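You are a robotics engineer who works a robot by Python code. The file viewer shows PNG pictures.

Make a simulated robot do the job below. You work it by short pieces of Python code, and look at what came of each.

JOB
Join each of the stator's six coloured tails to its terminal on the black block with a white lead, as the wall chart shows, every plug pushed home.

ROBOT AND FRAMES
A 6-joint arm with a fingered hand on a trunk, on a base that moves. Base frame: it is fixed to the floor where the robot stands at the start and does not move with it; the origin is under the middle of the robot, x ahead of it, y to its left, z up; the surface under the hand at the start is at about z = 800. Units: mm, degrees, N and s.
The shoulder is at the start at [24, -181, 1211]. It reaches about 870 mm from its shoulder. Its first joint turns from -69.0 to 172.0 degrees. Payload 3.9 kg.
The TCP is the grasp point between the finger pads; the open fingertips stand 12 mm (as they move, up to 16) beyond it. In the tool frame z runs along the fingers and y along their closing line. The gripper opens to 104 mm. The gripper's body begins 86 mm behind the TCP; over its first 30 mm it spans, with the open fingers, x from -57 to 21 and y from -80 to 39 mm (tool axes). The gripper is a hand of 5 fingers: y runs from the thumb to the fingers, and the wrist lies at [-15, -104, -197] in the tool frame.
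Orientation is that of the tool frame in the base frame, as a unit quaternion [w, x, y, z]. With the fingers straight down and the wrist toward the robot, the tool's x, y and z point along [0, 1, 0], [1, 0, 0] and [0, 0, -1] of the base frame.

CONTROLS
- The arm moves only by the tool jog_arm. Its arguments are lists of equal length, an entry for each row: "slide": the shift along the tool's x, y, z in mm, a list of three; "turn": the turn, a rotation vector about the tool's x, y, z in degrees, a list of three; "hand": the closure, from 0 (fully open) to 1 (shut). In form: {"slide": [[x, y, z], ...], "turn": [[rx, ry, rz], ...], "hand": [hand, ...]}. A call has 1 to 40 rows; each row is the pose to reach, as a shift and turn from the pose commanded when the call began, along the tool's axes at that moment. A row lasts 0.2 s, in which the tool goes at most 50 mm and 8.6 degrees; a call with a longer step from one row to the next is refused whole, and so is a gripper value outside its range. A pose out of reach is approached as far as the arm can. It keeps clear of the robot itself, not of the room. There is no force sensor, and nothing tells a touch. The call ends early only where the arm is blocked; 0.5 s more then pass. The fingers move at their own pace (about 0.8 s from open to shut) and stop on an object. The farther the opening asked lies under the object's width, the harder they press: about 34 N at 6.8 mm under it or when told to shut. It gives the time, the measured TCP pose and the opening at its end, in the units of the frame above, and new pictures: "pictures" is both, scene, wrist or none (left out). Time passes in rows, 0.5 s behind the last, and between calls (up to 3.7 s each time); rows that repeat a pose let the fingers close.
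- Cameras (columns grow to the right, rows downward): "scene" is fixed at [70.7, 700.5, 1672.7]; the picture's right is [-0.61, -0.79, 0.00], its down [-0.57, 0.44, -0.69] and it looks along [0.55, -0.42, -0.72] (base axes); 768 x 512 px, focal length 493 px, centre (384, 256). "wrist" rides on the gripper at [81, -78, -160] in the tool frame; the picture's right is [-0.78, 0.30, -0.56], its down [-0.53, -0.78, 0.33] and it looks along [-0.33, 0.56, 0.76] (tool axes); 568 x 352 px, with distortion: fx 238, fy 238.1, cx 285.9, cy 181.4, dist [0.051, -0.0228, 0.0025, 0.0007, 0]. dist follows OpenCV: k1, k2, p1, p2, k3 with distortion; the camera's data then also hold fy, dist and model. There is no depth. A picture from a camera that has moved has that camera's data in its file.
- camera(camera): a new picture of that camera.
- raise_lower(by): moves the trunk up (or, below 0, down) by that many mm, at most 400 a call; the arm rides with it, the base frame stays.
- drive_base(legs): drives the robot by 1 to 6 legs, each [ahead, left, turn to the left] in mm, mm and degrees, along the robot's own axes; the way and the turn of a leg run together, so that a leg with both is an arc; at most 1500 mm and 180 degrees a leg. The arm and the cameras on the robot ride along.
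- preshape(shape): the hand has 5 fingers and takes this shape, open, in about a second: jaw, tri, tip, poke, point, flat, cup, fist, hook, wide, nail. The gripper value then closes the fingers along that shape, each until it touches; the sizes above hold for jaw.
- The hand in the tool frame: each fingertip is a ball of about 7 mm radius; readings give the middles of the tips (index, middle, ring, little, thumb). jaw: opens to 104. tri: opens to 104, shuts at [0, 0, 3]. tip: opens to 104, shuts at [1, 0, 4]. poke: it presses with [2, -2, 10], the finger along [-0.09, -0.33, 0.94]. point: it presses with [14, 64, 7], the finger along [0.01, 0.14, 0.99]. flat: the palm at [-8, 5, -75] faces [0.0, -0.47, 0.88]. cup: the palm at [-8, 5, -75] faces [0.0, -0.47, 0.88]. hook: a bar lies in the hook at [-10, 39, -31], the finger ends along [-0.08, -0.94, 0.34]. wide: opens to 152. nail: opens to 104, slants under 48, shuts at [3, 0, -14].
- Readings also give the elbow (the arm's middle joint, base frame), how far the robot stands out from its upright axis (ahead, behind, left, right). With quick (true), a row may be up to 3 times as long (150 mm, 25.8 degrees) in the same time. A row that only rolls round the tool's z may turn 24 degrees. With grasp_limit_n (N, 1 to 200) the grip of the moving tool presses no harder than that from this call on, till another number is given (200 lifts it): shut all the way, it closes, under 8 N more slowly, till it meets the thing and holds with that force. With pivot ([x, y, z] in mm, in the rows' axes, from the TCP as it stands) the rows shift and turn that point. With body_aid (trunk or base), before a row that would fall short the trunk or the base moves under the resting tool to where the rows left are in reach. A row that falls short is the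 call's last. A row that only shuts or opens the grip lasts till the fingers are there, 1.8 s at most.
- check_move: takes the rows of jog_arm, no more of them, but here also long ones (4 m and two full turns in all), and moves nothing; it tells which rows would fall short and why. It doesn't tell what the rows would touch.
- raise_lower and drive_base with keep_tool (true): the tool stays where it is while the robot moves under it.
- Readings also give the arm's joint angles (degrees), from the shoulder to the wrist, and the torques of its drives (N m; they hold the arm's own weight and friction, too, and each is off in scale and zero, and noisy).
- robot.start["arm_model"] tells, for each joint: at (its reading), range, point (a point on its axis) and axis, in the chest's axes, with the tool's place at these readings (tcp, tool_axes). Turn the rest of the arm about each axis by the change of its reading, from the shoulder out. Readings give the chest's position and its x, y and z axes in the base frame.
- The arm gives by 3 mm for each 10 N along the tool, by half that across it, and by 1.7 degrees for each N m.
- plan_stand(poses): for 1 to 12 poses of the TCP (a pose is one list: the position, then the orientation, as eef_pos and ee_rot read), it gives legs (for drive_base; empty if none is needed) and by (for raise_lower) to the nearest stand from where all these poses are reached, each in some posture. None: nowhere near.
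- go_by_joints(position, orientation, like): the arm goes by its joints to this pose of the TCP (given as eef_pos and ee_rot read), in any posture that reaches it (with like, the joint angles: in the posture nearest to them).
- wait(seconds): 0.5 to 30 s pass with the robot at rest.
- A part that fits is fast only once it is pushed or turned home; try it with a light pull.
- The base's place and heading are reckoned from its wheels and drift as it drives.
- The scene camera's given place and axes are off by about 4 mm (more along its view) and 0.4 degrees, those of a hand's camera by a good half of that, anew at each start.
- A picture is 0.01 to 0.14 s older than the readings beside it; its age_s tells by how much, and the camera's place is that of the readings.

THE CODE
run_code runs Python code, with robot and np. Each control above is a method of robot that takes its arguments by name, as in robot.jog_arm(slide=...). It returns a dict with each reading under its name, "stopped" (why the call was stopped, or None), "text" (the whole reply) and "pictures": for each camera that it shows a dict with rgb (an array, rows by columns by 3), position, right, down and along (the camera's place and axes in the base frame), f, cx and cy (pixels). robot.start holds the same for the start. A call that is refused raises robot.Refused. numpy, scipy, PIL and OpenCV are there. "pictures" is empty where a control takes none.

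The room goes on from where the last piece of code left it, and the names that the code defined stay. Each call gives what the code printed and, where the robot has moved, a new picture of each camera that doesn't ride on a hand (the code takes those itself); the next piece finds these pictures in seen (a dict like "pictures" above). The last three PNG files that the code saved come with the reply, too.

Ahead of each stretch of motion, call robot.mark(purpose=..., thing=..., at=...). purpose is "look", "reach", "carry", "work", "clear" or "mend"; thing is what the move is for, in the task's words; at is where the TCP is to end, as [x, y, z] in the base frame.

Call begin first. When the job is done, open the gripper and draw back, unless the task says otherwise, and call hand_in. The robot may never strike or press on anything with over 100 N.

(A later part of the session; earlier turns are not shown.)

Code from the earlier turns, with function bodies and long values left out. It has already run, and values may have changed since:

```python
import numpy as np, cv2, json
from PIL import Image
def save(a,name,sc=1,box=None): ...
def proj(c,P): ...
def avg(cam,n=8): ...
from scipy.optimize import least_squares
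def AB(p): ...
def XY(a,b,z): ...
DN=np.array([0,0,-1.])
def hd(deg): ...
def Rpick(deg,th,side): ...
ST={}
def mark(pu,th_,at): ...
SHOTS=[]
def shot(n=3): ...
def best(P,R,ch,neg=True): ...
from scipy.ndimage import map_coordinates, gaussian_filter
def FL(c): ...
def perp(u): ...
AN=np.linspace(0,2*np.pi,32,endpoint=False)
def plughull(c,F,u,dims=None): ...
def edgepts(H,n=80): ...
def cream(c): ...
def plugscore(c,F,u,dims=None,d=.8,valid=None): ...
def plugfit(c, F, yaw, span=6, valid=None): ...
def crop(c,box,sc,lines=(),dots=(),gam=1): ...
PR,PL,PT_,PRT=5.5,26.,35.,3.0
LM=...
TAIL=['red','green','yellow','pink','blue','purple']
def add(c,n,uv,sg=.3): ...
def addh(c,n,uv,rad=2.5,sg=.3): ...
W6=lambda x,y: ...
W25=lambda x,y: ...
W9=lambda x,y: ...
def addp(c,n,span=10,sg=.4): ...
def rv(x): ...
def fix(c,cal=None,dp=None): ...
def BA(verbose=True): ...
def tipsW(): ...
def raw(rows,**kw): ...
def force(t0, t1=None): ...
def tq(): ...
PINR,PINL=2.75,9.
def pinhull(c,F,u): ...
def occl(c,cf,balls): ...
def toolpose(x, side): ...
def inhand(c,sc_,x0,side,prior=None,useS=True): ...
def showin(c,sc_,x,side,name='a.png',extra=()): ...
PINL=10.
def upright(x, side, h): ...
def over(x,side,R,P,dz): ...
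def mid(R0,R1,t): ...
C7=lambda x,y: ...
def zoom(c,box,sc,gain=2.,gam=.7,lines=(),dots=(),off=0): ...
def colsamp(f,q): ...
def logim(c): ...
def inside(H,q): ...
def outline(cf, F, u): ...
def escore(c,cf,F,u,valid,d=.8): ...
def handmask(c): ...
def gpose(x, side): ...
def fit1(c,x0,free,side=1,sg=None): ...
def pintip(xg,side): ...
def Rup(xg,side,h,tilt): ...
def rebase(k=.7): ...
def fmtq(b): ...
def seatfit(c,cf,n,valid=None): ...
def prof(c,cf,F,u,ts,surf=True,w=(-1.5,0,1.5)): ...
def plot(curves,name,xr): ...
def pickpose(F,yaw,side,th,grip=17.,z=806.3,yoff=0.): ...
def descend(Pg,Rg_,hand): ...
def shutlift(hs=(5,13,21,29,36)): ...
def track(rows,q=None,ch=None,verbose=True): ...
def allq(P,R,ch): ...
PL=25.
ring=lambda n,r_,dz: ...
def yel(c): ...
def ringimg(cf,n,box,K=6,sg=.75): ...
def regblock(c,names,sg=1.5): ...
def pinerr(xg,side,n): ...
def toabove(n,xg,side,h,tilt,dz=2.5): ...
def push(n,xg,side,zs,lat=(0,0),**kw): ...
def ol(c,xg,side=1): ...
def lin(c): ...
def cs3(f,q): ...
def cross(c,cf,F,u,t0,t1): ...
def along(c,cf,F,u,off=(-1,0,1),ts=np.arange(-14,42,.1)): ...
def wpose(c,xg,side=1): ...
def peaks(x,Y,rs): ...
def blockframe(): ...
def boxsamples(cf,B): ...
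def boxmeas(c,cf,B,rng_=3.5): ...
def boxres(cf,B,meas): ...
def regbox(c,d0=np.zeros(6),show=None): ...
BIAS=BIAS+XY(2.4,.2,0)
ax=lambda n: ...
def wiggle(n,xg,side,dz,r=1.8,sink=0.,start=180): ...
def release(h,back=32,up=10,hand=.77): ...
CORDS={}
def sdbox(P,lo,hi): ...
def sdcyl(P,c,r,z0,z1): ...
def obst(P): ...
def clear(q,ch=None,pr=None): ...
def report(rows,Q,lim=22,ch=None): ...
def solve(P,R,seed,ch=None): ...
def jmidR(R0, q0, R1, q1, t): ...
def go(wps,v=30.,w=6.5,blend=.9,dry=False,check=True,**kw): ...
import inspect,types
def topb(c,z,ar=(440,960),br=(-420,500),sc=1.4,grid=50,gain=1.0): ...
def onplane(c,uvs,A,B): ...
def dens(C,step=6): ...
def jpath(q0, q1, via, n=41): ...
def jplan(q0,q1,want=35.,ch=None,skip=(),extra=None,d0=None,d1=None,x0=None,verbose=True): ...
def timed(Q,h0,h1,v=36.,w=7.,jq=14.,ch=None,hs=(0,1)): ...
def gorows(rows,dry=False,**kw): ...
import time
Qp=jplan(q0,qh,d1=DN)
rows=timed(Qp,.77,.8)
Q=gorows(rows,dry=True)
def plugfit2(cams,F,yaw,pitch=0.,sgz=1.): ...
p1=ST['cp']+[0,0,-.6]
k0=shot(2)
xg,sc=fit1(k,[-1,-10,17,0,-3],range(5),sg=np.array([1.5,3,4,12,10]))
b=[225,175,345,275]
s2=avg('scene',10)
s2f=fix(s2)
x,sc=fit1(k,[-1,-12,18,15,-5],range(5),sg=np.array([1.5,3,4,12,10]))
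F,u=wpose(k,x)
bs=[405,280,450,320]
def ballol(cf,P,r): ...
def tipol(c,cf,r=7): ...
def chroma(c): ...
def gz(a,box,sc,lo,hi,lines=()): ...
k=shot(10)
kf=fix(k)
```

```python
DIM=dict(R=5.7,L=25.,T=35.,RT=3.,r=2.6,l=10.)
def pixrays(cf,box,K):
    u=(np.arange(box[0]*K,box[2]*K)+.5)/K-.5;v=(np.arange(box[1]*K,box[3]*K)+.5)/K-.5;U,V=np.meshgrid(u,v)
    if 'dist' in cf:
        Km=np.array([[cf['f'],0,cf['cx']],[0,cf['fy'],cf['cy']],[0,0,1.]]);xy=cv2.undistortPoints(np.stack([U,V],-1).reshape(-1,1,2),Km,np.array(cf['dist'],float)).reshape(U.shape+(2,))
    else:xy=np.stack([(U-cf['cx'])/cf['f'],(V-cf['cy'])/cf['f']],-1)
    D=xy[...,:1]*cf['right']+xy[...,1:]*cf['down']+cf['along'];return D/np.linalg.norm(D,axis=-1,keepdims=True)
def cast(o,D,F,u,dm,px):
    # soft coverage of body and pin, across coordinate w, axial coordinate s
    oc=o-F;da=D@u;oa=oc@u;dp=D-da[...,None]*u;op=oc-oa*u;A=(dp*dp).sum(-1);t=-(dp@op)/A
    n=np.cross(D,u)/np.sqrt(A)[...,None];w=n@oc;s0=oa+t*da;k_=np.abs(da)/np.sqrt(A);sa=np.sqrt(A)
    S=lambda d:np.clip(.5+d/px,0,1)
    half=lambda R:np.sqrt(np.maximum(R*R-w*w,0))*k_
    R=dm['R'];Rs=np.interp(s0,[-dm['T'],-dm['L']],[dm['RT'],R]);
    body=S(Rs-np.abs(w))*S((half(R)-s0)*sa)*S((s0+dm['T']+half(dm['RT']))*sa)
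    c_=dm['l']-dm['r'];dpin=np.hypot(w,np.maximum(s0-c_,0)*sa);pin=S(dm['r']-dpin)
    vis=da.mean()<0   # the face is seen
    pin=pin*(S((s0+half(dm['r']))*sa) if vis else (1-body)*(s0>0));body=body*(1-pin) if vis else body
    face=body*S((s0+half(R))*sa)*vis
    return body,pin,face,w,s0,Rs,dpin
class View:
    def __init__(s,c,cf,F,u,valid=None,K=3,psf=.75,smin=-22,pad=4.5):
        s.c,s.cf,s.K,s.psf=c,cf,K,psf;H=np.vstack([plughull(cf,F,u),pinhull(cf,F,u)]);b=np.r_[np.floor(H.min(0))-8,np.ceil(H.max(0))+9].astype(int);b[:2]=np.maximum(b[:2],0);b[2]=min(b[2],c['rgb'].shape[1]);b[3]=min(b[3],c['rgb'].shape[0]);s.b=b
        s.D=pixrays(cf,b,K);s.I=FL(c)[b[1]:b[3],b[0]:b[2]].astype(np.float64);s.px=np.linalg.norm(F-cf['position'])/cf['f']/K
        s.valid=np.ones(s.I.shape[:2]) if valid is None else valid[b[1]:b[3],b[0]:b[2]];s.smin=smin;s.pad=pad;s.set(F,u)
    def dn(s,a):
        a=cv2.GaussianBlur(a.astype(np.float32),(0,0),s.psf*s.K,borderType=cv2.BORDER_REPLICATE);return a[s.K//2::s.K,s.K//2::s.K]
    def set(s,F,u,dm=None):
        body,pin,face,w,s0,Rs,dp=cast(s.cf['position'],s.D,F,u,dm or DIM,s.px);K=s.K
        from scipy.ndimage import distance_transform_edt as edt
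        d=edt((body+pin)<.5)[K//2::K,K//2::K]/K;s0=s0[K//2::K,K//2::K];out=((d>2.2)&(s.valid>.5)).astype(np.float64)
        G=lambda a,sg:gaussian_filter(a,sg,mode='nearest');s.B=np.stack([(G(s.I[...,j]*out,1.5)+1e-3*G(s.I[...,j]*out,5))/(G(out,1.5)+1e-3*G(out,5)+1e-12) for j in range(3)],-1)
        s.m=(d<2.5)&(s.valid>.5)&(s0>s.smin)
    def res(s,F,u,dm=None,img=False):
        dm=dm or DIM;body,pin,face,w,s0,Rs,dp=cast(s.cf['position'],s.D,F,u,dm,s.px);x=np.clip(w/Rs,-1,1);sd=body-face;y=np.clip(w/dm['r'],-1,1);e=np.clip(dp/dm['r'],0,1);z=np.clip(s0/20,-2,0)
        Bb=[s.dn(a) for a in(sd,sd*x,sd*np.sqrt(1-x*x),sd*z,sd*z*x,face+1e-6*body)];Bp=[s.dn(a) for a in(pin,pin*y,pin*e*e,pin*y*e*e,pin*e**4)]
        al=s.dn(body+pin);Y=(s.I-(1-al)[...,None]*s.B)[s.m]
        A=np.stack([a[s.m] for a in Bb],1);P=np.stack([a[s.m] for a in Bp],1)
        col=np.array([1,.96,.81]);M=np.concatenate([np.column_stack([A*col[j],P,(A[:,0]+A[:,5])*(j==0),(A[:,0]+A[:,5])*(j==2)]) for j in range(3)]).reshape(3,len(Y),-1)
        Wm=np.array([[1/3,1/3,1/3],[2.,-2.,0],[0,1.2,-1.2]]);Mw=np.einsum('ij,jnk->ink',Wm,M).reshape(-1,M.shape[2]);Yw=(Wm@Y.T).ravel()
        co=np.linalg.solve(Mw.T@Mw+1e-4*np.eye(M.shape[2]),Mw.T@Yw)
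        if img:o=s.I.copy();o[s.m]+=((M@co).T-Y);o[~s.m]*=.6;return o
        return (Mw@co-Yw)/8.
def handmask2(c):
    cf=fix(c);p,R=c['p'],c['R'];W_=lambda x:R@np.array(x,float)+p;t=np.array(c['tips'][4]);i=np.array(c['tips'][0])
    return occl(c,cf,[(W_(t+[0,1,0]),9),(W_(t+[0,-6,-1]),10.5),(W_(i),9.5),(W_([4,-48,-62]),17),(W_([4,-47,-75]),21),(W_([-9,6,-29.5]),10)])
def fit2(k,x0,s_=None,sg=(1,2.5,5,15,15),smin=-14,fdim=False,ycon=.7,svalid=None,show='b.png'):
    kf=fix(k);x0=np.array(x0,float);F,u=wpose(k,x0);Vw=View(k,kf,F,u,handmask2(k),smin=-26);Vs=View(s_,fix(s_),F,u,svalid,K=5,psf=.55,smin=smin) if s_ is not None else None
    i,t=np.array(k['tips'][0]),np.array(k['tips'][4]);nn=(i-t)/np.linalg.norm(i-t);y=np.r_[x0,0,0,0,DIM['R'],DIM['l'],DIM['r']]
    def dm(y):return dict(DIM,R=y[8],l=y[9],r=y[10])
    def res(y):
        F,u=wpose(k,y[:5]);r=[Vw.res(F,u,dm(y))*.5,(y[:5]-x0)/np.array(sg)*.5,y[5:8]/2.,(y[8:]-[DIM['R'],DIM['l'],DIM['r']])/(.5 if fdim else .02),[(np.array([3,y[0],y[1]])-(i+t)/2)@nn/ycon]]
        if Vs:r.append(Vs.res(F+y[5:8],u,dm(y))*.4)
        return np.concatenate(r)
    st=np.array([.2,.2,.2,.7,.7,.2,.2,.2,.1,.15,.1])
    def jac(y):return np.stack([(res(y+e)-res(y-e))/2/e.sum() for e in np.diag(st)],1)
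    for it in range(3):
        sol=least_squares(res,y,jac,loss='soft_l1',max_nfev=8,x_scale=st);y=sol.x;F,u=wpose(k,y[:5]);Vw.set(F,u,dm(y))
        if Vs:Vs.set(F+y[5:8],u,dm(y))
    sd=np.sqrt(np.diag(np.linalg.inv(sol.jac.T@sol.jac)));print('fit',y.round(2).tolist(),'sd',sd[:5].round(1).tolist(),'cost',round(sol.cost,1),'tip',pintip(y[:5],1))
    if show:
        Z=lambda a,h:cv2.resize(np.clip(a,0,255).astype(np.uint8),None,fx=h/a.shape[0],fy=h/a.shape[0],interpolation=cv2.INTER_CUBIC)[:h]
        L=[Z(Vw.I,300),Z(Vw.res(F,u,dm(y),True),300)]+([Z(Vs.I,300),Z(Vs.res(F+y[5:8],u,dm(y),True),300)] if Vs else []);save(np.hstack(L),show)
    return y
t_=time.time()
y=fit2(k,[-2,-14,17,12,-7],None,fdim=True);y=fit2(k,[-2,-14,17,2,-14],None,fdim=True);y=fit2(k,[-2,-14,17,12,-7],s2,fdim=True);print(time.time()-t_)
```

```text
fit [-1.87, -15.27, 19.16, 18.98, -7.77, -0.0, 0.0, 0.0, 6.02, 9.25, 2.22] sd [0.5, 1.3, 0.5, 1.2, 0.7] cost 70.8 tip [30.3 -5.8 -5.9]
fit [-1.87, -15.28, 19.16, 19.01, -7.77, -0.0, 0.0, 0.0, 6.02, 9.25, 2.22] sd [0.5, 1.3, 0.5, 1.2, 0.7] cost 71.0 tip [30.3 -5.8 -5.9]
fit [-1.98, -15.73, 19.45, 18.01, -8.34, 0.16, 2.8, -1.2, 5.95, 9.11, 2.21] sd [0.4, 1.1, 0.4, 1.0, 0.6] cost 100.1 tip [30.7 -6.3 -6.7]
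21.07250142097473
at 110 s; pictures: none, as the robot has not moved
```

```python
import os;print(os.getcwd(),[f for f in os.listdir('.') if f.endswith('png')])
DIM.update(R=6.,l=9.3,r=2.2)
y=fit2(k,y[:5],s2,show='c.png')
for c in SHOTS:print(c['id'],c.get('st'),AB(c['p']).round(),AB(c['R'][:,0]*10).round(),c['tips'][0],c['tips'][4])
```

```text
/workdir/runs/start0 ['a.png', 'c.png', 'b.png']
fit [-2.36, -16.52, 19.46, 20.38, -7.08, 1.58, 1.75, -0.02, 6.0, 9.3, 2.2] sd [0.4, 1.1, 0.4, 0.9, 0.5] cost 110.8 tip [30.4 -6.  -6.3]
0 2 [ 595.  470. 1050.] [-7.  6.  5.] [-0.3, 37.7, 4.9] [-0.2, -38.8, 4.0]
1 3 [ 416.  536. 1000.] [-7.  5.  5.] [-0.3, 44.1, 4.2] [0.4, -45.9, 2.6]
2 3 [622. 383. 880.] [0. 8. 6.] [1.0, 23.6, 3.9] [0.6, -25.1, 2.9]
3 None [626. 384. 814.] [-0.  8.  6.] [-0.3, 19.4, 4.3] [0.3, -20.1, 3.1]
4 None [623. 382. 816.] [-0.  8.  6.] [1.9, 5.4, 0.6] [1.1, -4.5, -1.0]
5 None [622. 382. 846.] [-0.  8.  6.] [2.0, 4.5, 3.6] [-3.2, -3.2, 2.6]
6 None [622. 382. 846.] [-0.  8.  6.] [2.9, 18.2, -12.9] [3.8, -18.1, -15.2]
7 None [621. 388. 795.] [-1.  9.  4.] [2.9, 18.2, -12.9] [3.3, -19.4, -14.8]
8 None [622. 388. 793.] [-1.  9.  4.] [3.7, 8.5, -13.7] [3.1, -16.0, -15.5]
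9 None [621. 387. 828.] [-1.  9.  4.] [3.2, 8.4, -12.2] [3.1, -13.0, -15.5]
10 None [821. 259. 979.] [ -2.   1. -10.] [3.2, 8.4, -12.2] [3.1, -13.0, -15.5]
11 None [821. 259. 978.] [ -2.   1. -10.] [4.3, 7.6, -13.0] [3.1, -13.0, -15.5]
12 None [828. 259. 932.] [ -1.   0. -10.] [4.3, 7.6, -13.0] [3.1, -13.0, -15.5]
13 None [827. 258. 926.] [ -1.   0. -10.] [4.3, 7.6, -13.0] [0.7, -12.7, -15.3]
14 None [745. 304. 985.] [-3.  3. -9.] [2.5, 20.2, -13.2] [3.1, -20.5, -15.2]
15 None [543. 405. 805.] [-0. 10.  2.] [3.2, 17.1, -14.8] [2.1, -17.4, -14.5]
16 None [542. 405. 793.] [ 0. 10.  2.] [3.2, 17.1, -14.8] [2.9, -16.4, -15.0]
17 None [543. 405. 793.] [ 0. 10.  2.] [3.4, 11.0, -13.7] [3.2, -12.3, -16.0]
18 None [543. 405. 828.] [ 0. 10.  2.] [3.4, 9.6, -13.3] [2.9, -13.1, -15.6]
19 None [824. 297. 976.] [ -1.   0. -10.] [2.8, 9.9, -13.7] [3.7, -12.3, -15.0]
20 None [828. 296. 930.] [ -0.   0. -10.] [3.1, 8.6, -14.2] [1.7, -11.2, -15.6]
21 None [828. 293. 961.] [ -0.   0. -10.] [5.8, 8.7, -14.3] [4.4, -11.4, -15.0]
22 None [822. 297. 927.] [ -0.   0. -10.] [2.8, 9.1, -13.0] [1.3, -9.7, -16.1]
23 None [775. 325. 963.] [ -0.   0. -10.] [2.2, 18.8, -13.9] [2.6, -19.6, -14.5]
24 None [775. 325. 963.] [ -0.   0. -10.] [2.2, 18.8, -13.9] [2.6, -19.6, -14.5]
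25 None [573.  98. 807.] [-9. -1.  3.] [1.6, 17.6, -13.7] [2.0, -19.0, -14.7]
26 None [569.  98. 793.] [-9. -3.  3.] [1.6, 17.6, -13.7] [3.0, -18.7, -15.1]
27 None [570.  99. 793.] [-9. -3.  3.] [4.4, 9.1, -13.7] [1.6, -13.0, -15.1]
28 None [570.  98. 829.] [-9. -3.  3.] [4.4, 9.1, -13.7] [1.6, -13.0, -15.1]
29 None [570.  98. 829.] [-9. -3.  3.] [4.4, 9.1, -13.7] [1.6, -13.0, -15.1]
at 110 s; pictures: none, as the robot has not moved
```

View /workdir/runs/start0/c.png

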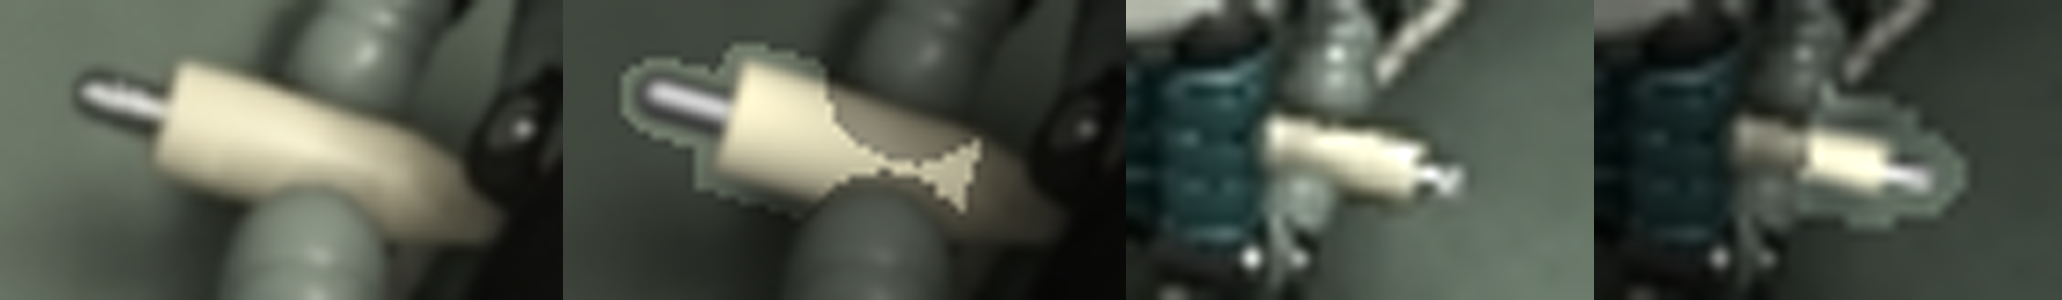

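```python
ims=[]
for i,x0 in((9,[-1,-12,17,10,0]),(11,[-1,-12,17,10,0]),(18,[-1,-12,16,8,0]),(19,[-1,-12,16,8,0]),(21,[-1,-12,16,8,0])):
    c=SHOTS[i];xo,_=fit1(c,[-1,-9,17,0,0],range(5),sg=np.array([1.5,3,4,12,10]));print(i,'old',xo,pintip(xo,1))
    yy=fit2(c,x0,None,show='t.png');ims.append(np.array(Image.open('t.png')))
W_=max(a.shape[1] for a in ims);save(np.vstack([np.pad(a,((0,0),(0,W_-a.shape[1]),(0,0))) for a in ims[:4]]),'a.png')
for i,n in((12,'V2'),(13,'V2'),(20,'U2'),(22,'U2')):
    c=SHOTS[i];print(i,n,'socket in tool',c['R'].T@(LM[n]-c['p']),'down',c['R'].T@DN)
```

```text
9 old [  0.3 -10.6  14.2   1.1  -5.3] [ 27.1  -1.9 -10.1]
fit [-1.4, -14.52, 15.82, 23.29, -0.2, 0.0, 0.0, -0.0, 6.0, 9.3, 2.2] sd [0.7, 1.5, 0.6, 2.1, 1.2] cost 45.6 tip [26.7 -1.5 -4.3]
11 old [-1.  -8.8 15.5  4.8  2.1] [28.4 -0.1 -6.7]
fit [-2.42, -12.49, 17.33, 3.79, 0.02, 0.0, -0.0, -0.0, 6.0, 9.3, 2.2] sd [0.6, 1.2, 0.6, 2.7, 1.7] cost 41.8 tip [ 30.3  -2.4 -10.7]
18 old [  1.7 -10.7  18.7  -1.8  -3.4] [ 31.6  -0.  -11.6]
fit [-1.02, -16.86, 20.73, 24.08, 4.55, -0.0, 0.0, 0.0, 6.0, 9.3, 2.2] sd [0.7, 1.4, 0.5, 0.6, 0.6] cost 38.1 tip [31.   1.4 -4.4]
19 old [ 0.  -9.6 19.2  4.9 -2.7] [32.1 -1.3 -7.1]
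fit [-1.1, -13.45, 13.73, -3.7, -7.75, 0.0, -0.0, -0.0, 6.0, 9.3, 2.19] sd [0.6, 1.1, 0.7, 2.8, 1.7] cost 126.2 tip [ 26.5  -4.3 -15. ]
21 old [-2.3 -7.2 14.9  2.7  5.8] [27.8  0.2 -6. ]
fit [-0.44, -16.73, 11.02, 61.64, 6.36, 0.0, 0.0, 0.0, 6.0, 9.3, 2.2] sd [0.8, 2.7, 1.5, 3.4, 1.6] cost 116.0 tip [12.9  1.9  1.6]
12 V2 socket in tool [ 32.8  -2.8 -10.1] down [1.  0.  0.1]
13 V2 socket in tool [ 27.1  -1.6 -10.4] down [1.  0.  0.1]
20 U2 socket in tool [ 30.4  -0.8 -13.2] down [1. 0. 0.]
22 U2 socket in tool [26.9  1.  -8.4] down [1. 0. 0.]
at 110 s; pictures: t.png, a.png
```

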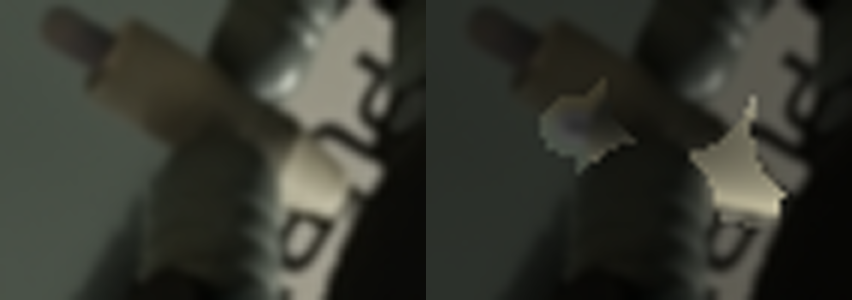

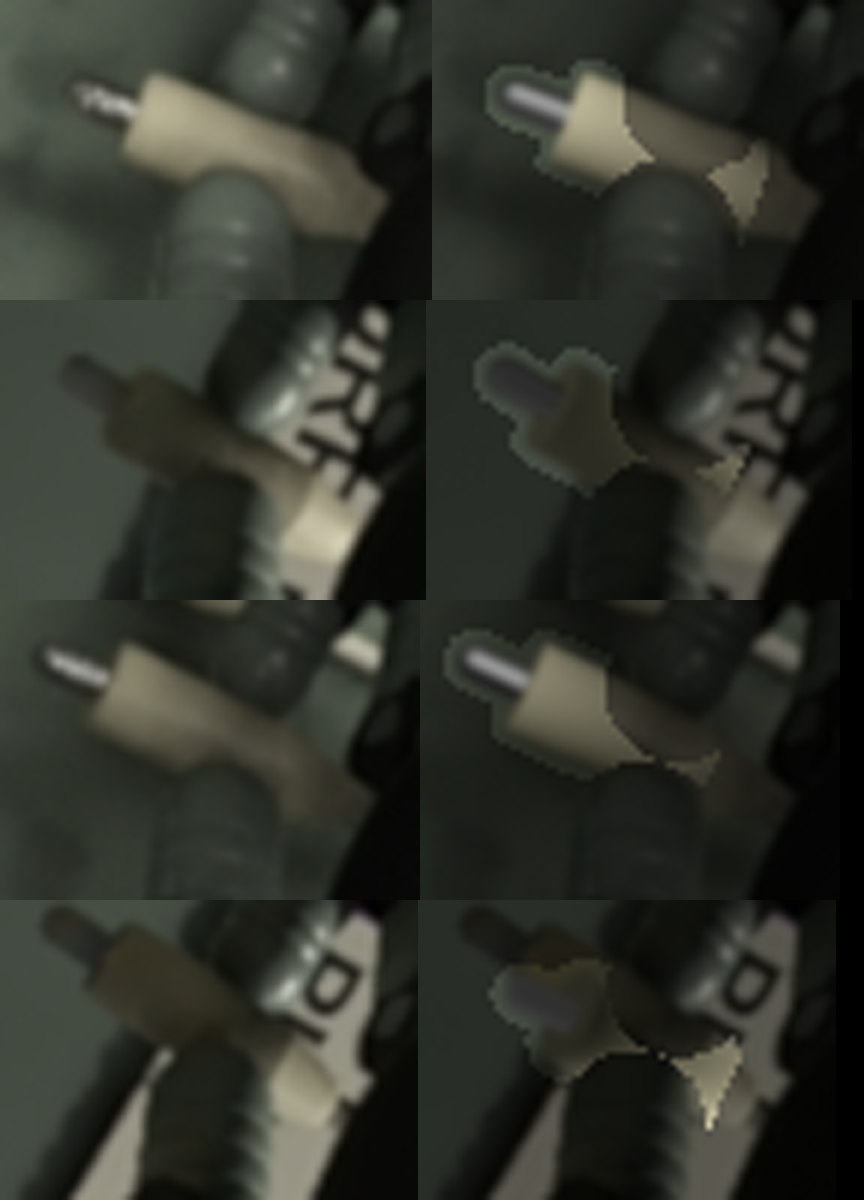

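```python
ims=[]
for i,x0 in((11,[-1,-9,16,4.8,2]),(19,[0,-9.6,20,4.9,-2.7]),(21,[-2.3,-7.2,15.5,2.7,5.8]),(19,[-1.5,-13,21,5,2]),(21,[-1.5,-13,19,5,8])):
    c=SHOTS[i];yy=fit2(c,x0,None,show='t.png',sg=(2,4,5,15,15));ims.append(np.array(Image.open('t.png')))
W_=max(a.shape[1] for a in ims);save(np.vstack([np.pad(a,((0,0),(0,W_-a.shape[1]),(0,0))) for a in ims[1:]]),'a.png')
PR=6.;PINL=9.3;PINR=2.3
for xg in([-2,-15.5,19.3,19,-7.5],[-2,-15,19.3,3,-7.5]):
  for h in(-45,-40,-35,-30):
    R=Rup(xg,1,h,0);P=LM['green']+[0,0,-9.3]-R@pintip(xg,1)
    b=best(P,R,ST['ch'])
    if b[1] is not None:
        cl=clear(b[1],None,(P,R));print(xg[3],h,b[0],b[1].round(),{k_:(round(v[0]),v[1]) for k_,v in cl.items() if v[0]<25})
    else: print(h,None)
```

```text
fit [-2.47, -12.71, 17.42, 3.65, -0.24, -0.0, 0.0, -0.0, 6.0, 9.3, 2.2] sd [0.6, 1.2, 0.6, 2.6, 1.7] cost 42.3 tip [ 30.4  -2.6 -11. ]
fit [-0.91, -17.11, 23.6, 46.48, 21.77, -0.0, -0.0, 0.0, 6.0, 9.3, 2.2] sd [0.6, 1.3, 0.8, 2.9, 1.5] cost 33.0 tip [24.5 11.5  5.5]
fit [-1.69, -1.98, 5.81, 62.95, 31.53, 0.0, 0.0, -0.0, 6.0, 9.3, 2.2] sd [0.6, 1.1, 0.9, 5.6, 0.9] cost 55.6 tip [ 9.1  6.6 10. ]
fit [-0.38, -14.68, 21.38, 13.76, 10.1, -0.0, 0.0, 0.0, 5.99, 9.3, 2.2] sd [0.9, 1.7, 0.6, 3.3, 2.0] cost 49.1 tip [33.   5.1 -7.3]
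fit [-0.06, -15.44, 22.05, 5.31, 2.8, -0.0, 0.0, 0.0, 5.99, 9.3, 2.2] sd [1.0, 2.0, 0.7, 2.5, 1.6] cost 43.1 tip [ 34.9   1.5 -12.5]
19 -45 39 [ 27.  41.  76. -25. -47.  -9.] {'red': (24, 'iPIP'), 'green': (11, 'ttip'), 'yellow': (10, 'tIP'), 'pink': (18, 'tmeta')}
19 -40 35 [ 23.  44.  78. -20. -44. -10.] {'red': (23, 'iPIP'), 'green': (11, 'ttip'), 'yellow': (10, 'tprox'), 'pink': (17, 'tmeta')}
19 -35 31 [ 20.  48.  80. -15. -40. -11.] {'red': (22, 'iPIP'), 'green': (11, 'ttip'), 'yellow': (10, 'tprox'), 'pink': (17, 'tmeta')}
19 -30 26 [ 17.  51.  82. -10. -35. -12.] {'red': (22, 'imid'), 'green': (11, 'ttip'), 'yellow': (10, 'tprox'), 'pink': (18, 'tmeta')}
3 -45 30 [ 24.  40.  69. -52. -39.   5.] {'stator': (11, 'cam'), 'red': (14, 'iMCP'), 'green': (11, 'ttip'), 'yellow': (6, 'tprox'), 'pink': (4, 'tmeta'), 'blue': (1, 'flange'), 'purple': (9, 'palm'), 'cord U2': (23, 'cam')}
3 -40 26 [ 21.  43.  71. -50. -35.   7.] {'stator': (12, 'cam'), 'red': (14, 'iprox'), 'green': (11, 'ttip'), 'yellow': (5, 'tprox'), 'pink': (1, 'tbase'), 'blue': (4, 'flange'), 'purple': (11, 'palm')}
3 -35 21 [ 17.  46.  72. -48. -30.  10.] {'stator': (14, 'cam'), 'red': (14, 'iprox'), 'green': (11, 'ttip'), 'yellow': (3, 'tMCP'), 'pink': (-1, 'tbase'), 'blue': (6, 'palm'), 'purple': (14, 'iMCP')}
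3 -30 16 [ 14.  50.  73. -50. -25.  16.] {'stator': (17, 'cam'), 'red': (15, 'iprox'), 'green': (11, 'ttip'), 'yellow': (2, 'tMCP'), 'pink': (-1, 'tbase'), 'blue': (9, 'palm'), 'purple': (14, 'iMCP')}
at 110 s; pictures: t.png, a.png
```

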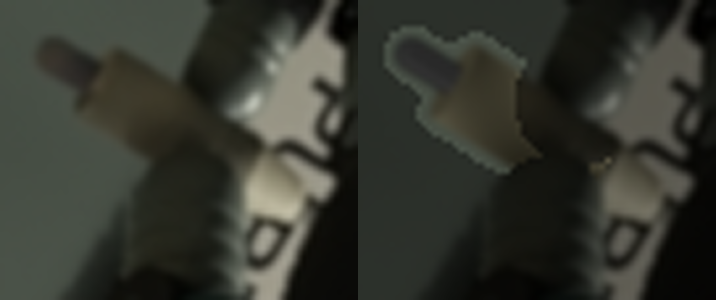

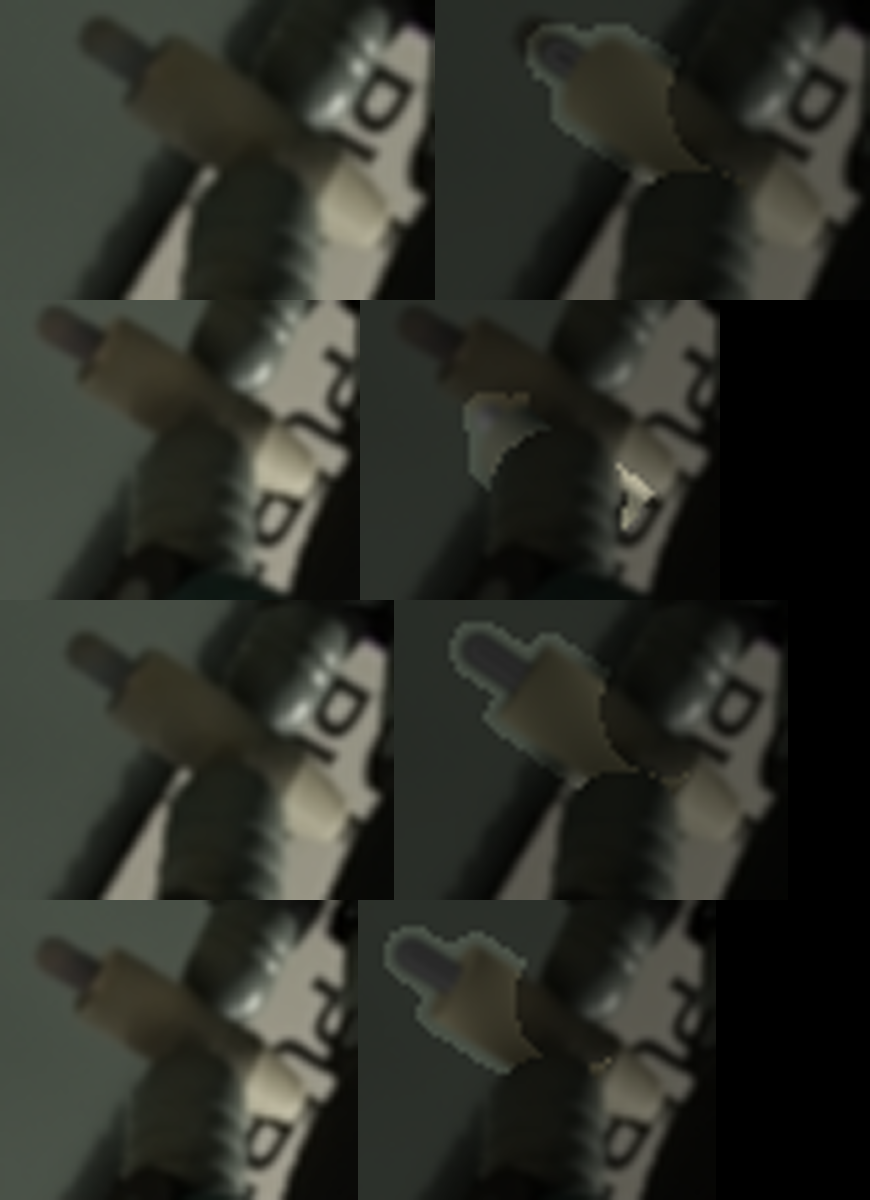

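```python
from scipy.interpolate import CubicSpline
def jspline(qs,n=201):
    qs=np.array(qs,float);s_=np.r_[0,np.cumsum(np.linalg.norm(np.diff(qs,axis=0),axis=1)**.7)];return CubicSpline(s_,qs,bc_type='natural')(np.linspace(0,s_[-1],n))
xg=np.array([-2,-15.5,19.3,19,-7.5]);hG=-38
CORDS.pop('U2',None)
Rh=Rup(xg,1,hG,0);Ph=LM['green']+[0,0,32]-Rh@pintip(xg,1)
qh=best(Ph,Rh,ST['ch'])[1];q0=solve(ST['cp'],ST['cR'],ST['q']);print(q0,qh)
qa=solve(XY(600,100,950),Rpick(-172,25,1),q0);print(qa)
for h,ti,P in((-10,40,(740,90,1080)),(-25,28,(830,80,1075)),(0,45,(680,95,1050))):
    print(h,ti,allq(XY(*P),Rup(xg,1,h,ti),ST['ch']))
qb=best(XY(715,95,1062),Rup(xg,1,-8,40),ST['ch'])[1];qc=best(XY(835,78,1072),Rup(xg,1,-28,24),ST['ch'])[1];print(qb,qc)
Qp=jspline([q0,qa,qb,qc,qh]);rows=timed(Qp,1.,1.,v=30);Q=gorows(rows,dry=True)
for (p,R,h),q in list(zip(rows,Q))[::2]:print(AB(p).round(),q.round(),AB(-R@toolpose(gpose(xg,1),1)[1]*10).round())
```

```text
[ 12.9  61.9  82.7 101.2 -95.4 -61. ] [ 24.9  47.9  82.9 -12.4 -47.1 -16.1]
[  30.5   64.5   76.   105.4 -108.9  -42.7]
-10 40 []
-25 28 [[29, 64, 91, 38, -61, -24]]
0 45 []
None [ 29.   61.   90.7  29.7 -60.7 -22.9]
Traceback (most recent call last):
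  File "code96", line 12, in <module>
    Qp=jspline([q0,qa,qb,qc,qh]);rows=timed(Qp,1.,1.,v=30);Q=gorows(rows,dry=True)
  File "code96", line 3, in jspline
    qs=np.array(qs,float);s_=np.r_[0,np.cumsum(np.linalg.norm(np.diff(qs,axis=0),axis=1)**.7)];return CubicSpline(s_,qs,bc_type='natural')(np.linspace(0,s_[-1],n))
ValueError: setting an array element with a sequence. The requested array has an inhomogeneous shape after 1 dimensions. The detected shape was (5,) + inhomogeneous part.
at 110 s; pictures: none, as the robot has not moved
```

```python
tp=pintip(xg,1)
def ex(q,pr,t):
    T=AB(pr[0]+pr[1]@tp);d=np.hypot(T[0]-792,T[1]-102);dg=np.linalg.norm(T[:2]-AB(LM['green'])[:2])
    need=min(1060-max(0,d-90)*1.5,1017+dg*1.2)
    return [.4*max(0,need-T[2]),.05*(T[1]-85)]
Qp=jplan(q0,qh,extra=ex,d0=-DN+.3*hd(0),d1=DN,x0=np.array([15,0,0,20,0,0,25,10,10,20,-10,0.]))
rows=timed(Qp,1.,1.,v=30);Q=gorows(rows,dry=True)
for (p,R,h),q in list(zip(rows,Q))[::2]:print(AB(p+R@tp).round(),q.round(),AB(-R@toolpose(gpose(xg,1),1)[1]*10).round())
```

```text
via [ 17.  15.  22.  22. -42.  -0.  21.  16.  24.  22. -24.   3.] cost 17.7
rows 21 err 0 maxstep 11.0 margin 11.0 body 54.6 20 min|q6| 47.0 minq4 83.0 end [ 24.9  47.9  82.9 -12.4 -47.1 -16.1]
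  near: {}
every row is in reach
fingertips at the last pose, as now bent (base frame): [[810.0, 271.0, 1046.0], [772.0, 274.0, 1069.0], [768.0, 270.0, 1086.0], [765.0, 268.0, 1099.0], [798.0, 252.0, 1044.0]]
[547.  85. 851.] [ 13.  62.  83. 101. -96. -61.] [9. 4. 0.]
[563.  83. 893.] [  18.   64.   88.   97. -101.  -57.] [9. 5. 1.]
[587.  81. 944.] [  23.   66.   93.   90. -104.  -52.] [9. 5. 2.]
[618.  82. 988.] [  28.   67.   97.   80. -104.  -47.] [9. 4. 3.]
[ 651.   87. 1020.] [  31.   67.  100.   70. -100.  -41.] [8. 3. 5.]
[ 687.   91. 1045.] [ 33.  66. 100.  59. -95. -37.] [8. 1. 6.]
[ 725.   93. 1065.] [ 34.  64. 100.  48. -88. -32.] [6. 0. 8.]
[ 766.   90. 1078.] [ 34.  62.  98.  34. -79. -28.] [ 5. -1.  9.]
[ 807.   82. 1077.] [ 32.  57.  93.  17. -67. -23.] [ 2. -2. 10.]
[ 837.   74. 1042.] [ 27.  51.  86.  -5. -52. -18.] [ 0. -1. 10.]
[ 841.   74. 1017.] [ 25.  48.  83. -12. -47. -16.] [-0. -0. 10.]
at 110 s; pictures: scene
```

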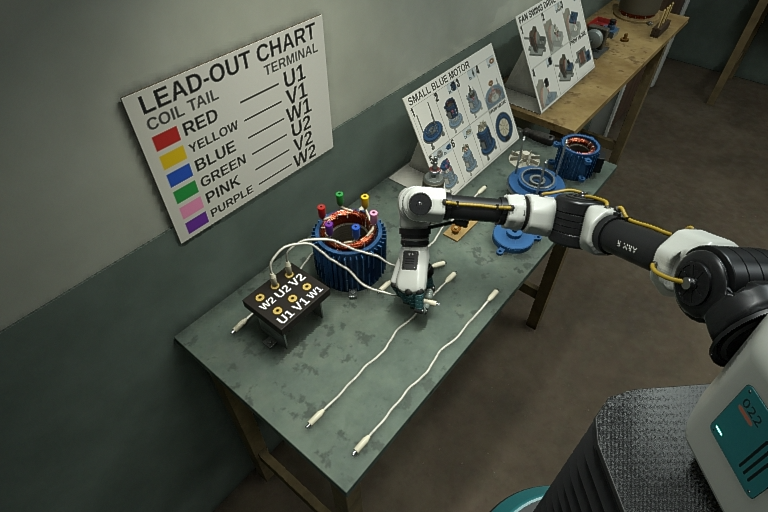

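```python
kpick=k;xpick=xg.copy()
gorows(rows,grasp_limit_n=25)
k=shot(8);kf=fix(k)
def tailol(cf,n,r=10,hgt=25,d=(0,0,0)):
    cir=r*np.stack([np.cos(AN),np.sin(AN),0*AN],1)+LM[n]+np.array(d);return [cv2.convexHull(proj(cf,np.vstack([cir,cir-[0,0,hgt]])).astype(np.float32))[:,0],proj(cf,cir)]
save(zoom(k,[0,0,568,352],2,gain=1.5),'a.png')
b=[170,130,350,280]
save(np.hstack([zoom(k,b,5,gain=1.8),zoom(k,b,5,gain=1.8,lines=ol(k,xg)+sum([tailol(kf,n) for n in TAIL],[]))]),'b.png')
```

```text
rows 21 err 0 maxstep 11.0 margin 11.0 body 54.6 20 min|q6| 47.0 minq4 83.0 end [ 24.9  47.9  82.9 -12.4 -47.1 -16.1]
  near: {}
t 114.3 stopped None pos [817.1, 256.4, 1042.7] AB [ 853.9   64.5 1042.7] gap 4.5 tips [4.3, 7.5, -14.5] [1.6, -13.0, -15.1] 
  q [23.8, 48.6, 0.0, 83.9, -12.6, -47.5, -14.8] tq [10.35, 14.5, 0.57, 4.98, -0.89, 0.87, 0.0] chest [-49.0, 163.3, 1193.3]
  miss [-0.3 -0.6 -1.3] [ 0.1 -0.1 -0.2]
at 114 s; pictures: scene, a.png, b.png
```

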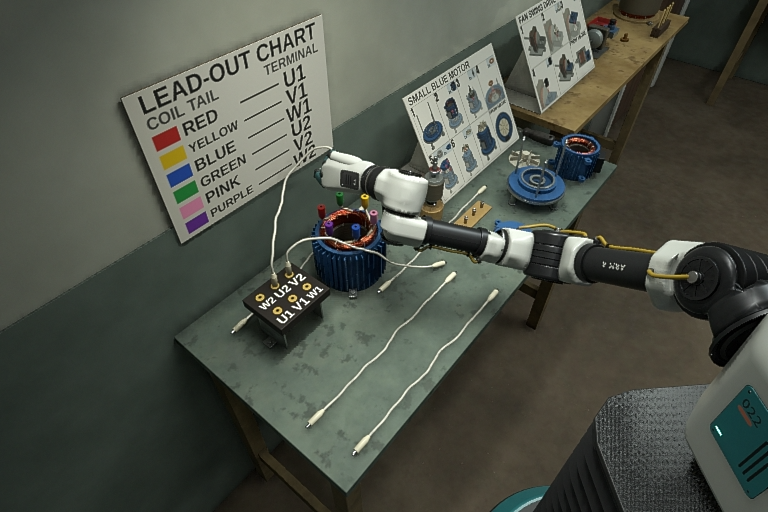

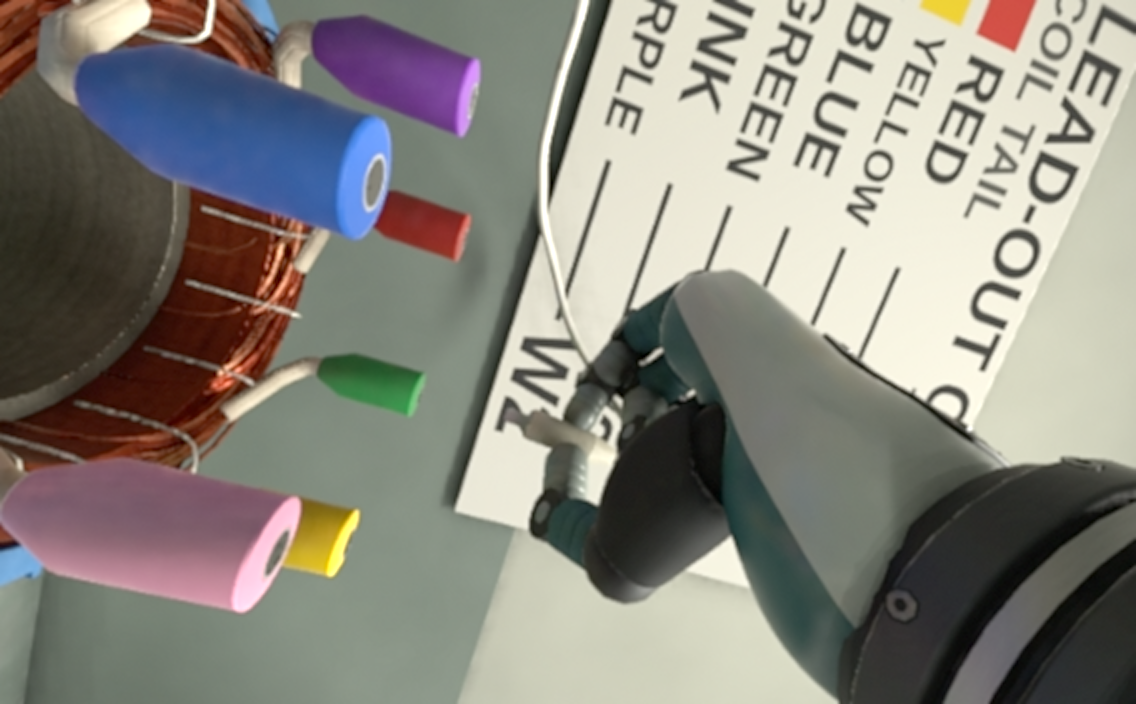

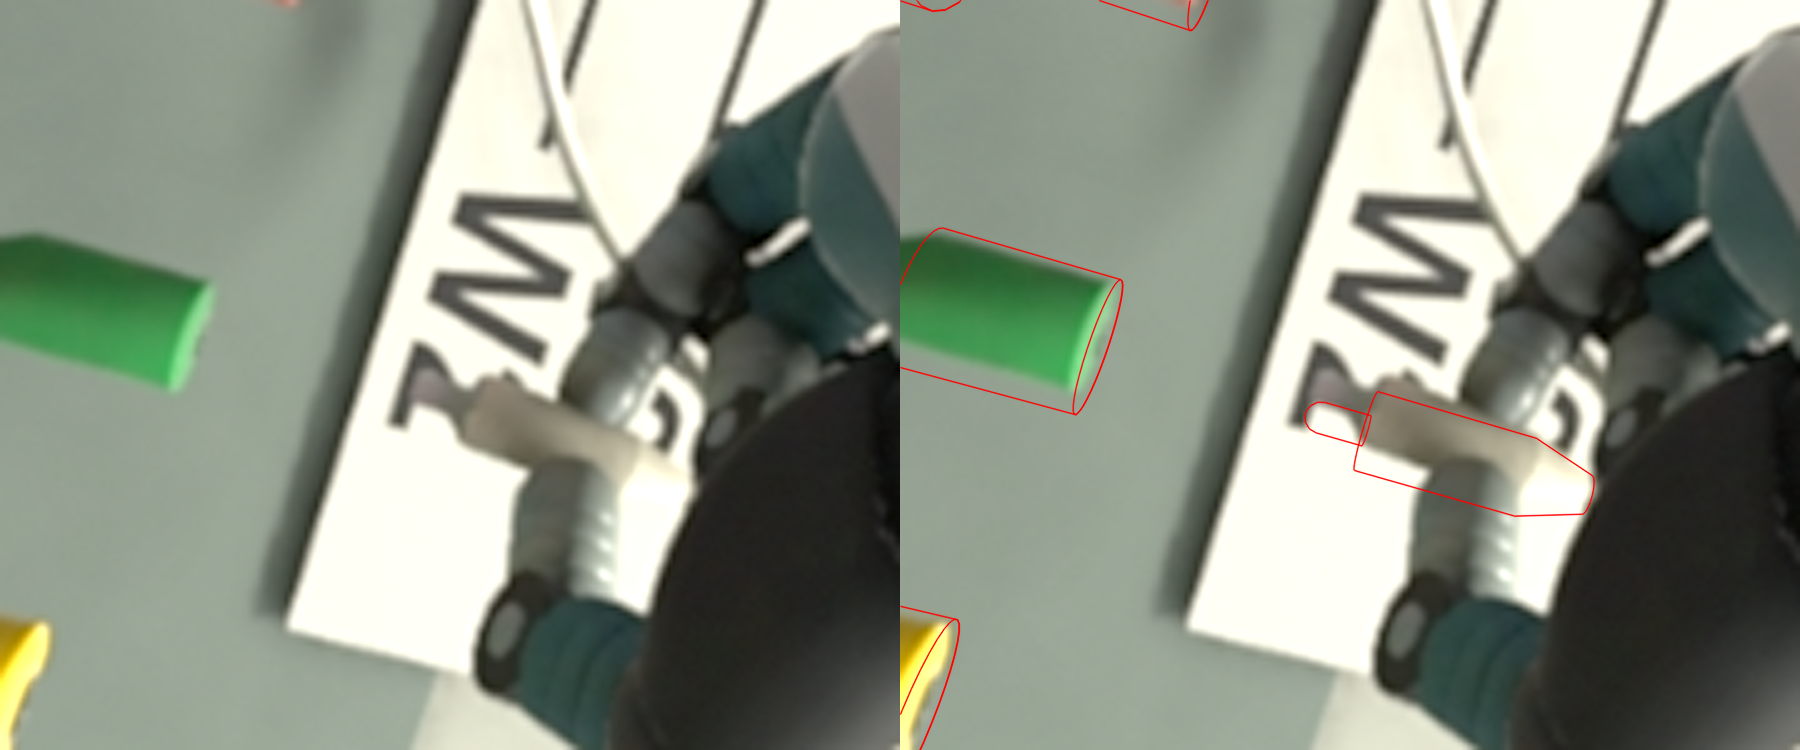

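```python
def tailedges(cf,C,r,hgt=20):
    v=C-cf['position'];v[2]=0;v/=np.linalg.norm(v);n=np.cross(v,[0,0,1.]);D=np.linalg.norm((C-cf['position'])[:2]);be=np.arcsin(r/D);P=[];N=[]
    for s_ in(-1,1):
        e=s_*n*np.cos(be)-v*np.sin(be)
        for z in np.arange(2,hgt,1.5):P.append(C+r*e-[0,0,z]);N.append(e)
    up=cf['position'][2]>C[2]
    for a in np.radians(np.arange(-70,71,14)):
        e=np.sin(a)*n+np.cos(a)*v*(1 if up else -1);P.append(C+r*e);N.append(np.array([0,0,1.])+.2*np.sin(a)*n)
    P=np.array(P);p=proj(cf,P);q=proj(cf,P+.3*np.array(N))-p;return p,q/np.linalg.norm(q,axis=1)[:,None]
HUE=dict(red=(2,12),green=(132,18),yellow=(50,10),pink=(328,16),blue=(220,12),purple=(275,14))
def tailmask(c,n):
    f=FL(c).astype(np.float32);ch_=f-f.mean(2,keepdims=True);ref=cv2.cvtColor(np.float32([[[HUE[n][0],1,1]]]),cv2.COLOR_HSV2RGB)[0,0];ref-=ref.mean();ref/=np.linalg.norm(ref)
    return ch_@ref
def edgemeas(c,p,nn,n,rng=5):
    # sub-pixel edge along the normal: half way between the inner and the outer colour
    t=np.arange(-rng-3,rng+3.01,.1);f=FL(c).astype(np.float64);o=[]
    for a,b_ in zip(p,nn):
        q=a+t[:,None]*b_
        if q.min()<0 or q[:,0].max()>f.shape[1]-1 or q[:,1].max()>f.shape[0]-1:o.append(np.nan);continue
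        V=np.stack([map_coordinates(f[...,j],[q[:,1],q[:,0]],order=1) for j in range(3)],1);hsv=cv2.cvtColor(np.float32(V/255)[None],cv2.COLOR_RGB2HSV)[0]
        ins=(np.abs((hsv[:,0]-HUE[n][0]+180)%360-180)<HUE[n][1]+6)&(hsv[:,1]>(.2 if n=='pink' else .33))
        if not ins[:10].all() or ins[-10:].any():o.append(np.nan);continue
        j=np.argmin(ins);lo,hi=max(0,j-25),min(len(t)-1,j+20);d=V[hi]-V[lo];al=(V[lo:hi+1]-V[lo])@d/(d@d);o.append(t[lo]+.1*np.argmax(al>.5)-.05)
    return np.array(o)
def regtails(c,names=None,r0=8.,sg=(1.5,.25),d0=None,verbose=True,fr=.3):
    names=names or TAIL;x=np.r_[np.zeros(6) if d0 is None else d0,r0]
    for it in range(3):
        cf=fix(c,dp=x[:6]);M={}
        for n in names:
            p,nn=tailedges(cf,LM[n],x[6]);m=edgemeas(c,p,nn,n,rng=(7,4,3)[it]);M[n]=(p+m[:,None]*nn,nn)
        def res(y,det=False):
            cf=fix(c,dp=y[:6]);r={n:np.nan_to_num(((tailedges(cf,LM[n],y[6])[0]-M[n][0])*M[n][1]).sum(1)) for n in names}
            if det:return r
            return np.concatenate([r[n]/(.5+.3*238/np.linalg.norm(LM[n]-cf['position']))/2 for n in names]+[y[:3]/sg[0],y[3:6]/sg[1],[(y[6]-r0)/fr]])
        x=least_squares(res,x,loss='soft_l1').x
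    if verbose:
        print('cam shift',AB(x[:3]),'rot',x[3:6].round(2).tolist(),'r',x[6].round(2))
        for n,r in res(x,True).items():
            ok=~np.isnan(M[n][0][:,0]);print('  ',n,[ (int(ok[a:b_].sum()),round(float(r[a:b_][ok[a:b_]].mean()),1)) for a,b_ in((0,12),(12,24),(24,35)) if ok[a:b_].any()])
    return x
xr=regtails(k);kr=fix(k,dp=xr[:6])
def intool(k,kr,P):
    # where the point stands in the tool frame, as this camera sees it
    kf=fix(k);M0=np.stack([kf['right'],kf['down'],kf['along']],1);M1=np.stack([kr['right'],kr['down'],kr['along']],1);Pw=kf['position']+M0@M1.T@(P-kr['position']);return Pw
print('green as seen',AB(intool(k,kr,LM['green'])),AB(LM['green']))
for x0 in([-2,-13,19,5,-3],[-1,-11,18,10,0]):y=fit2(k,x0,None,show='b.png',sg=(2,4,5,15,15))
x1,_=fit1(k,[-1,-11,18,5,-3],range(5),sg=np.array([1.5,3,4,12,10]));print(x1,pintip(x1,1))
b=[235,185,325,245]
save(np.vstack([zoom(k,b,9,gain=1.2,lines=ol(k,y[:5])),zoom(k,b,9,gain=1.2,lines=ol(k,x1))]),'a.png')
```

```text
cam shift [ 0.5 -1.3  0.3] rot [-0.03, -0.26, -0.04] r 7.99
   red [(12, 0.2), (12, 0.3), (11, -0.4)]
   green [(12, 0.1), (12, 0.4), (11, 0.8)]
   yellow [(7, -0.1), (7, -0.4), (11, -0.2)]
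   pink [(12, -0.5), (12, -0.4), (7, 0.3)]
   blue [(12, 0.1), (12, 0.1), (6, -0.6)]
   purple [(12, 0.3), (12, 0.2), (11, 0.6)]
green as seen [840.5  75.6 984. ] [841.1  74.2 985.1]
fit [2.41, -9.87, 19.01, -5.94, -12.57, 0.0, 0.0, -0.0, 5.99, 9.3, 2.22] sd [0.7, 1.6, 0.6, 1.8, 0.9] cost 109.4 tip [ 30.5  -3.7 -12.7]
fit [2.51, -9.54, 18.63, -3.96, -11.63, -0.0, 0.0, -0.0, 5.99, 9.3, 2.22] sd [0.6, 1.4, 0.5, 2.0, 1.0] cost 109.8 tip [ 30.3  -3.1 -11.4]
[  1.4 -11.5  19.3   4.4  -6.7] [31.3 -2.  -9.3]
at 114 s; pictures: b.png, a.png
```

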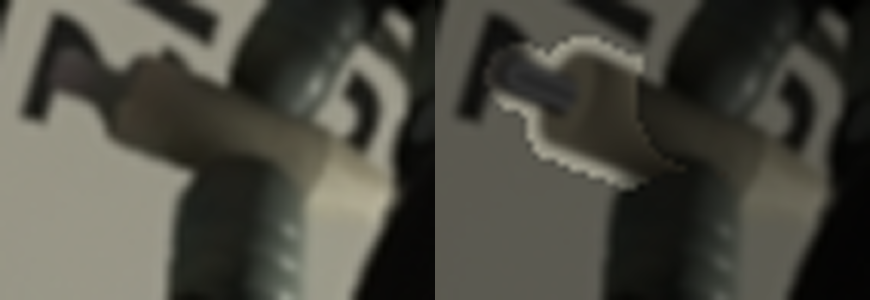

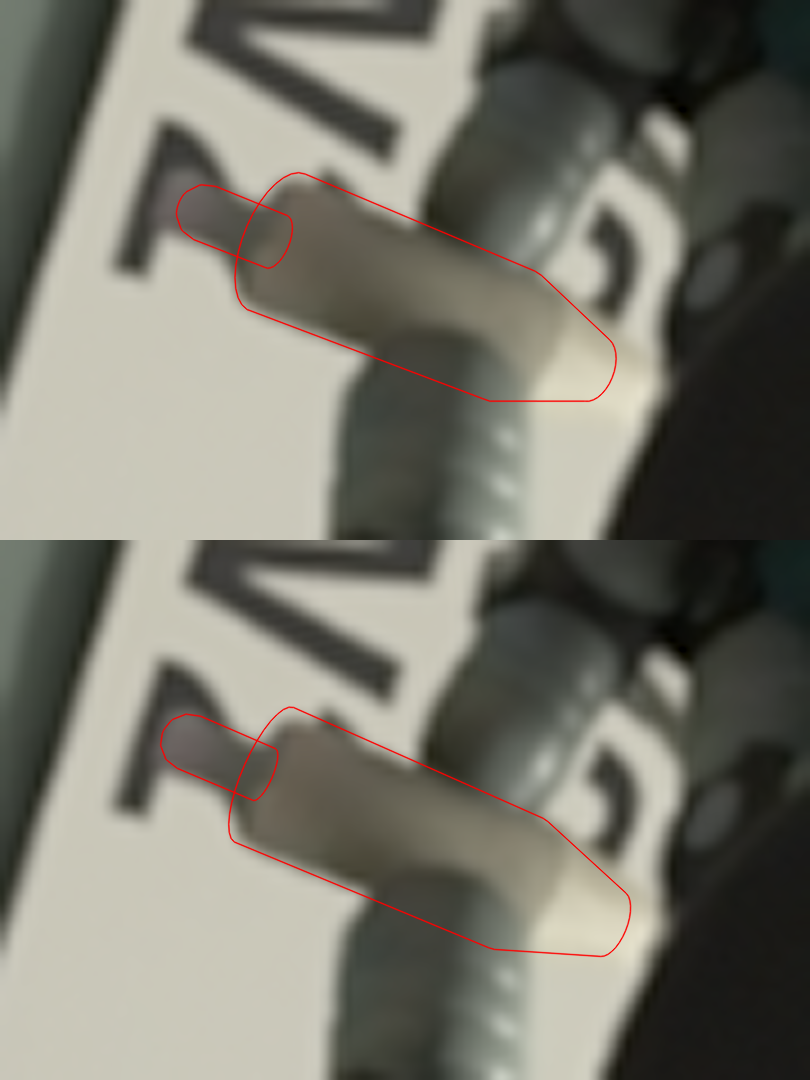

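```python
src=inspect.getsource(obst).replace("sdcyl(P,AB(LM[n]),10,940,985)","sdcyl(P,AB(LM[n]),8,940,985)");exec(src)
PR=5.75;DIM.update(R=5.75)
xg=np.array([0.,-13.5,20,4,-6.5]);print(pintip(xg,1))
def Rup2(xg,side,h,tilt,ds=0.):
    x=gpose(xg,side);x[3]+=tilt;x[4]+=ds;return upright(x,side,h)
for h in(-48,-44,-40,-36):
  for ti,ds in((3,2),(4,4)):
    R=Rup2(xg,1,h,ti,ds);P=LM['green']+[0,0,-11]-R@pintip(xg,1);b=best(P,R,ST['ch'])
    cl=clear(b[1],None,(P,R));print(h,ti,ds,b[0],b[1].round(),{k_:(round(v[0]),v[1]) for k_,v in cl.items() if v[0]<25})
print(BIAS,AB(ST['p']-ST['cp']))
```

```text
[ 32.   -3.3 -11.5]
-48 3 2 36 [ 26.  39.  70. -43. -44.  -5.] {'stator': (17, 'cam'), 'red': (14, 'iprox'), 'green': (12, 'ttip'), 'yellow': (9, 'tprox'), 'pink': (10, 'tmeta'), 'blue': (9, 'flange'), 'purple': (13, 'palm')}
-48 4 4 36 [ 27.  39.  71. -40. -45. -10.] {'stator': (20, 'cam'), 'red': (13, 'iprox'), 'green': (12, 'ttip'), 'yellow': (11, 'tprox'), 'pink': (13, 'tmeta'), 'blue': (12, 'flange'), 'purple': (14, 'palm')}
-44 3 2 32 [ 24.  41.  73. -40. -41.  -5.] {'stator': (18, 'cam'), 'red': (14, 'iprox'), 'green': (12, 'ttip'), 'yellow': (8, 'tprox'), 'pink': (9, 'tmeta'), 'blue': (10, 'flange'), 'purple': (14, 'palm')}
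-44 4 4 33 [ 24.  41.  73. -36. -42. -10.] {'stator': (21, 'cam'), 'red': (13, 'iprox'), 'green': (12, 'ttip'), 'yellow': (10, 'tprox'), 'pink': (11, 'tmeta'), 'blue': (13, 'flange'), 'purple': (15, 'palm')}
-40 3 2 29 [ 21.  43.  75. -37. -38.  -5.] {'stator': (20, 'cam'), 'red': (14, 'iprox'), 'green': (12, 'ttip'), 'yellow': (8, 'tprox'), 'pink': (7, 'tbase'), 'blue': (12, 'palm'), 'purple': (16, 'palm')}
-40 4 4 30 [ 22.  43.  75. -33. -39. -10.] {'stator': (22, 'cam'), 'red': (13, 'iprox'), 'green': (12, 'ttip'), 'yellow': (10, 'tprox'), 'pink': (10, 'tbase'), 'blue': (14, 'palm'), 'purple': (16, 'palm')}
-36 3 2 25 [ 18.  46.  76. -34. -34.  -4.] {'stator': (21, 'cam'), 'red': (14, 'iprox'), 'green': (12, 'ttip'), 'yellow': (8, 'tprox'), 'pink': (6, 'tbase'), 'blue': (12, 'palm'), 'purple': (17, 'iMCP')}
-36 4 4 27 [ 19.  46.  77. -29. -35. -10.] {'stator': (23, 'cam'), 'red': (13, 'iPIP'), 'green': (12, 'ttip'), 'yellow': (9, 'tprox'), 'pink': (9, 'tbase'), 'blue': (15, 'palm'), 'purple': (17, 'iMCP')}
[ 1.7 -1.   0. ] [-0.4 -0.5 -1.3]
at 114 s; pictures: none, as the robot has not moved
```

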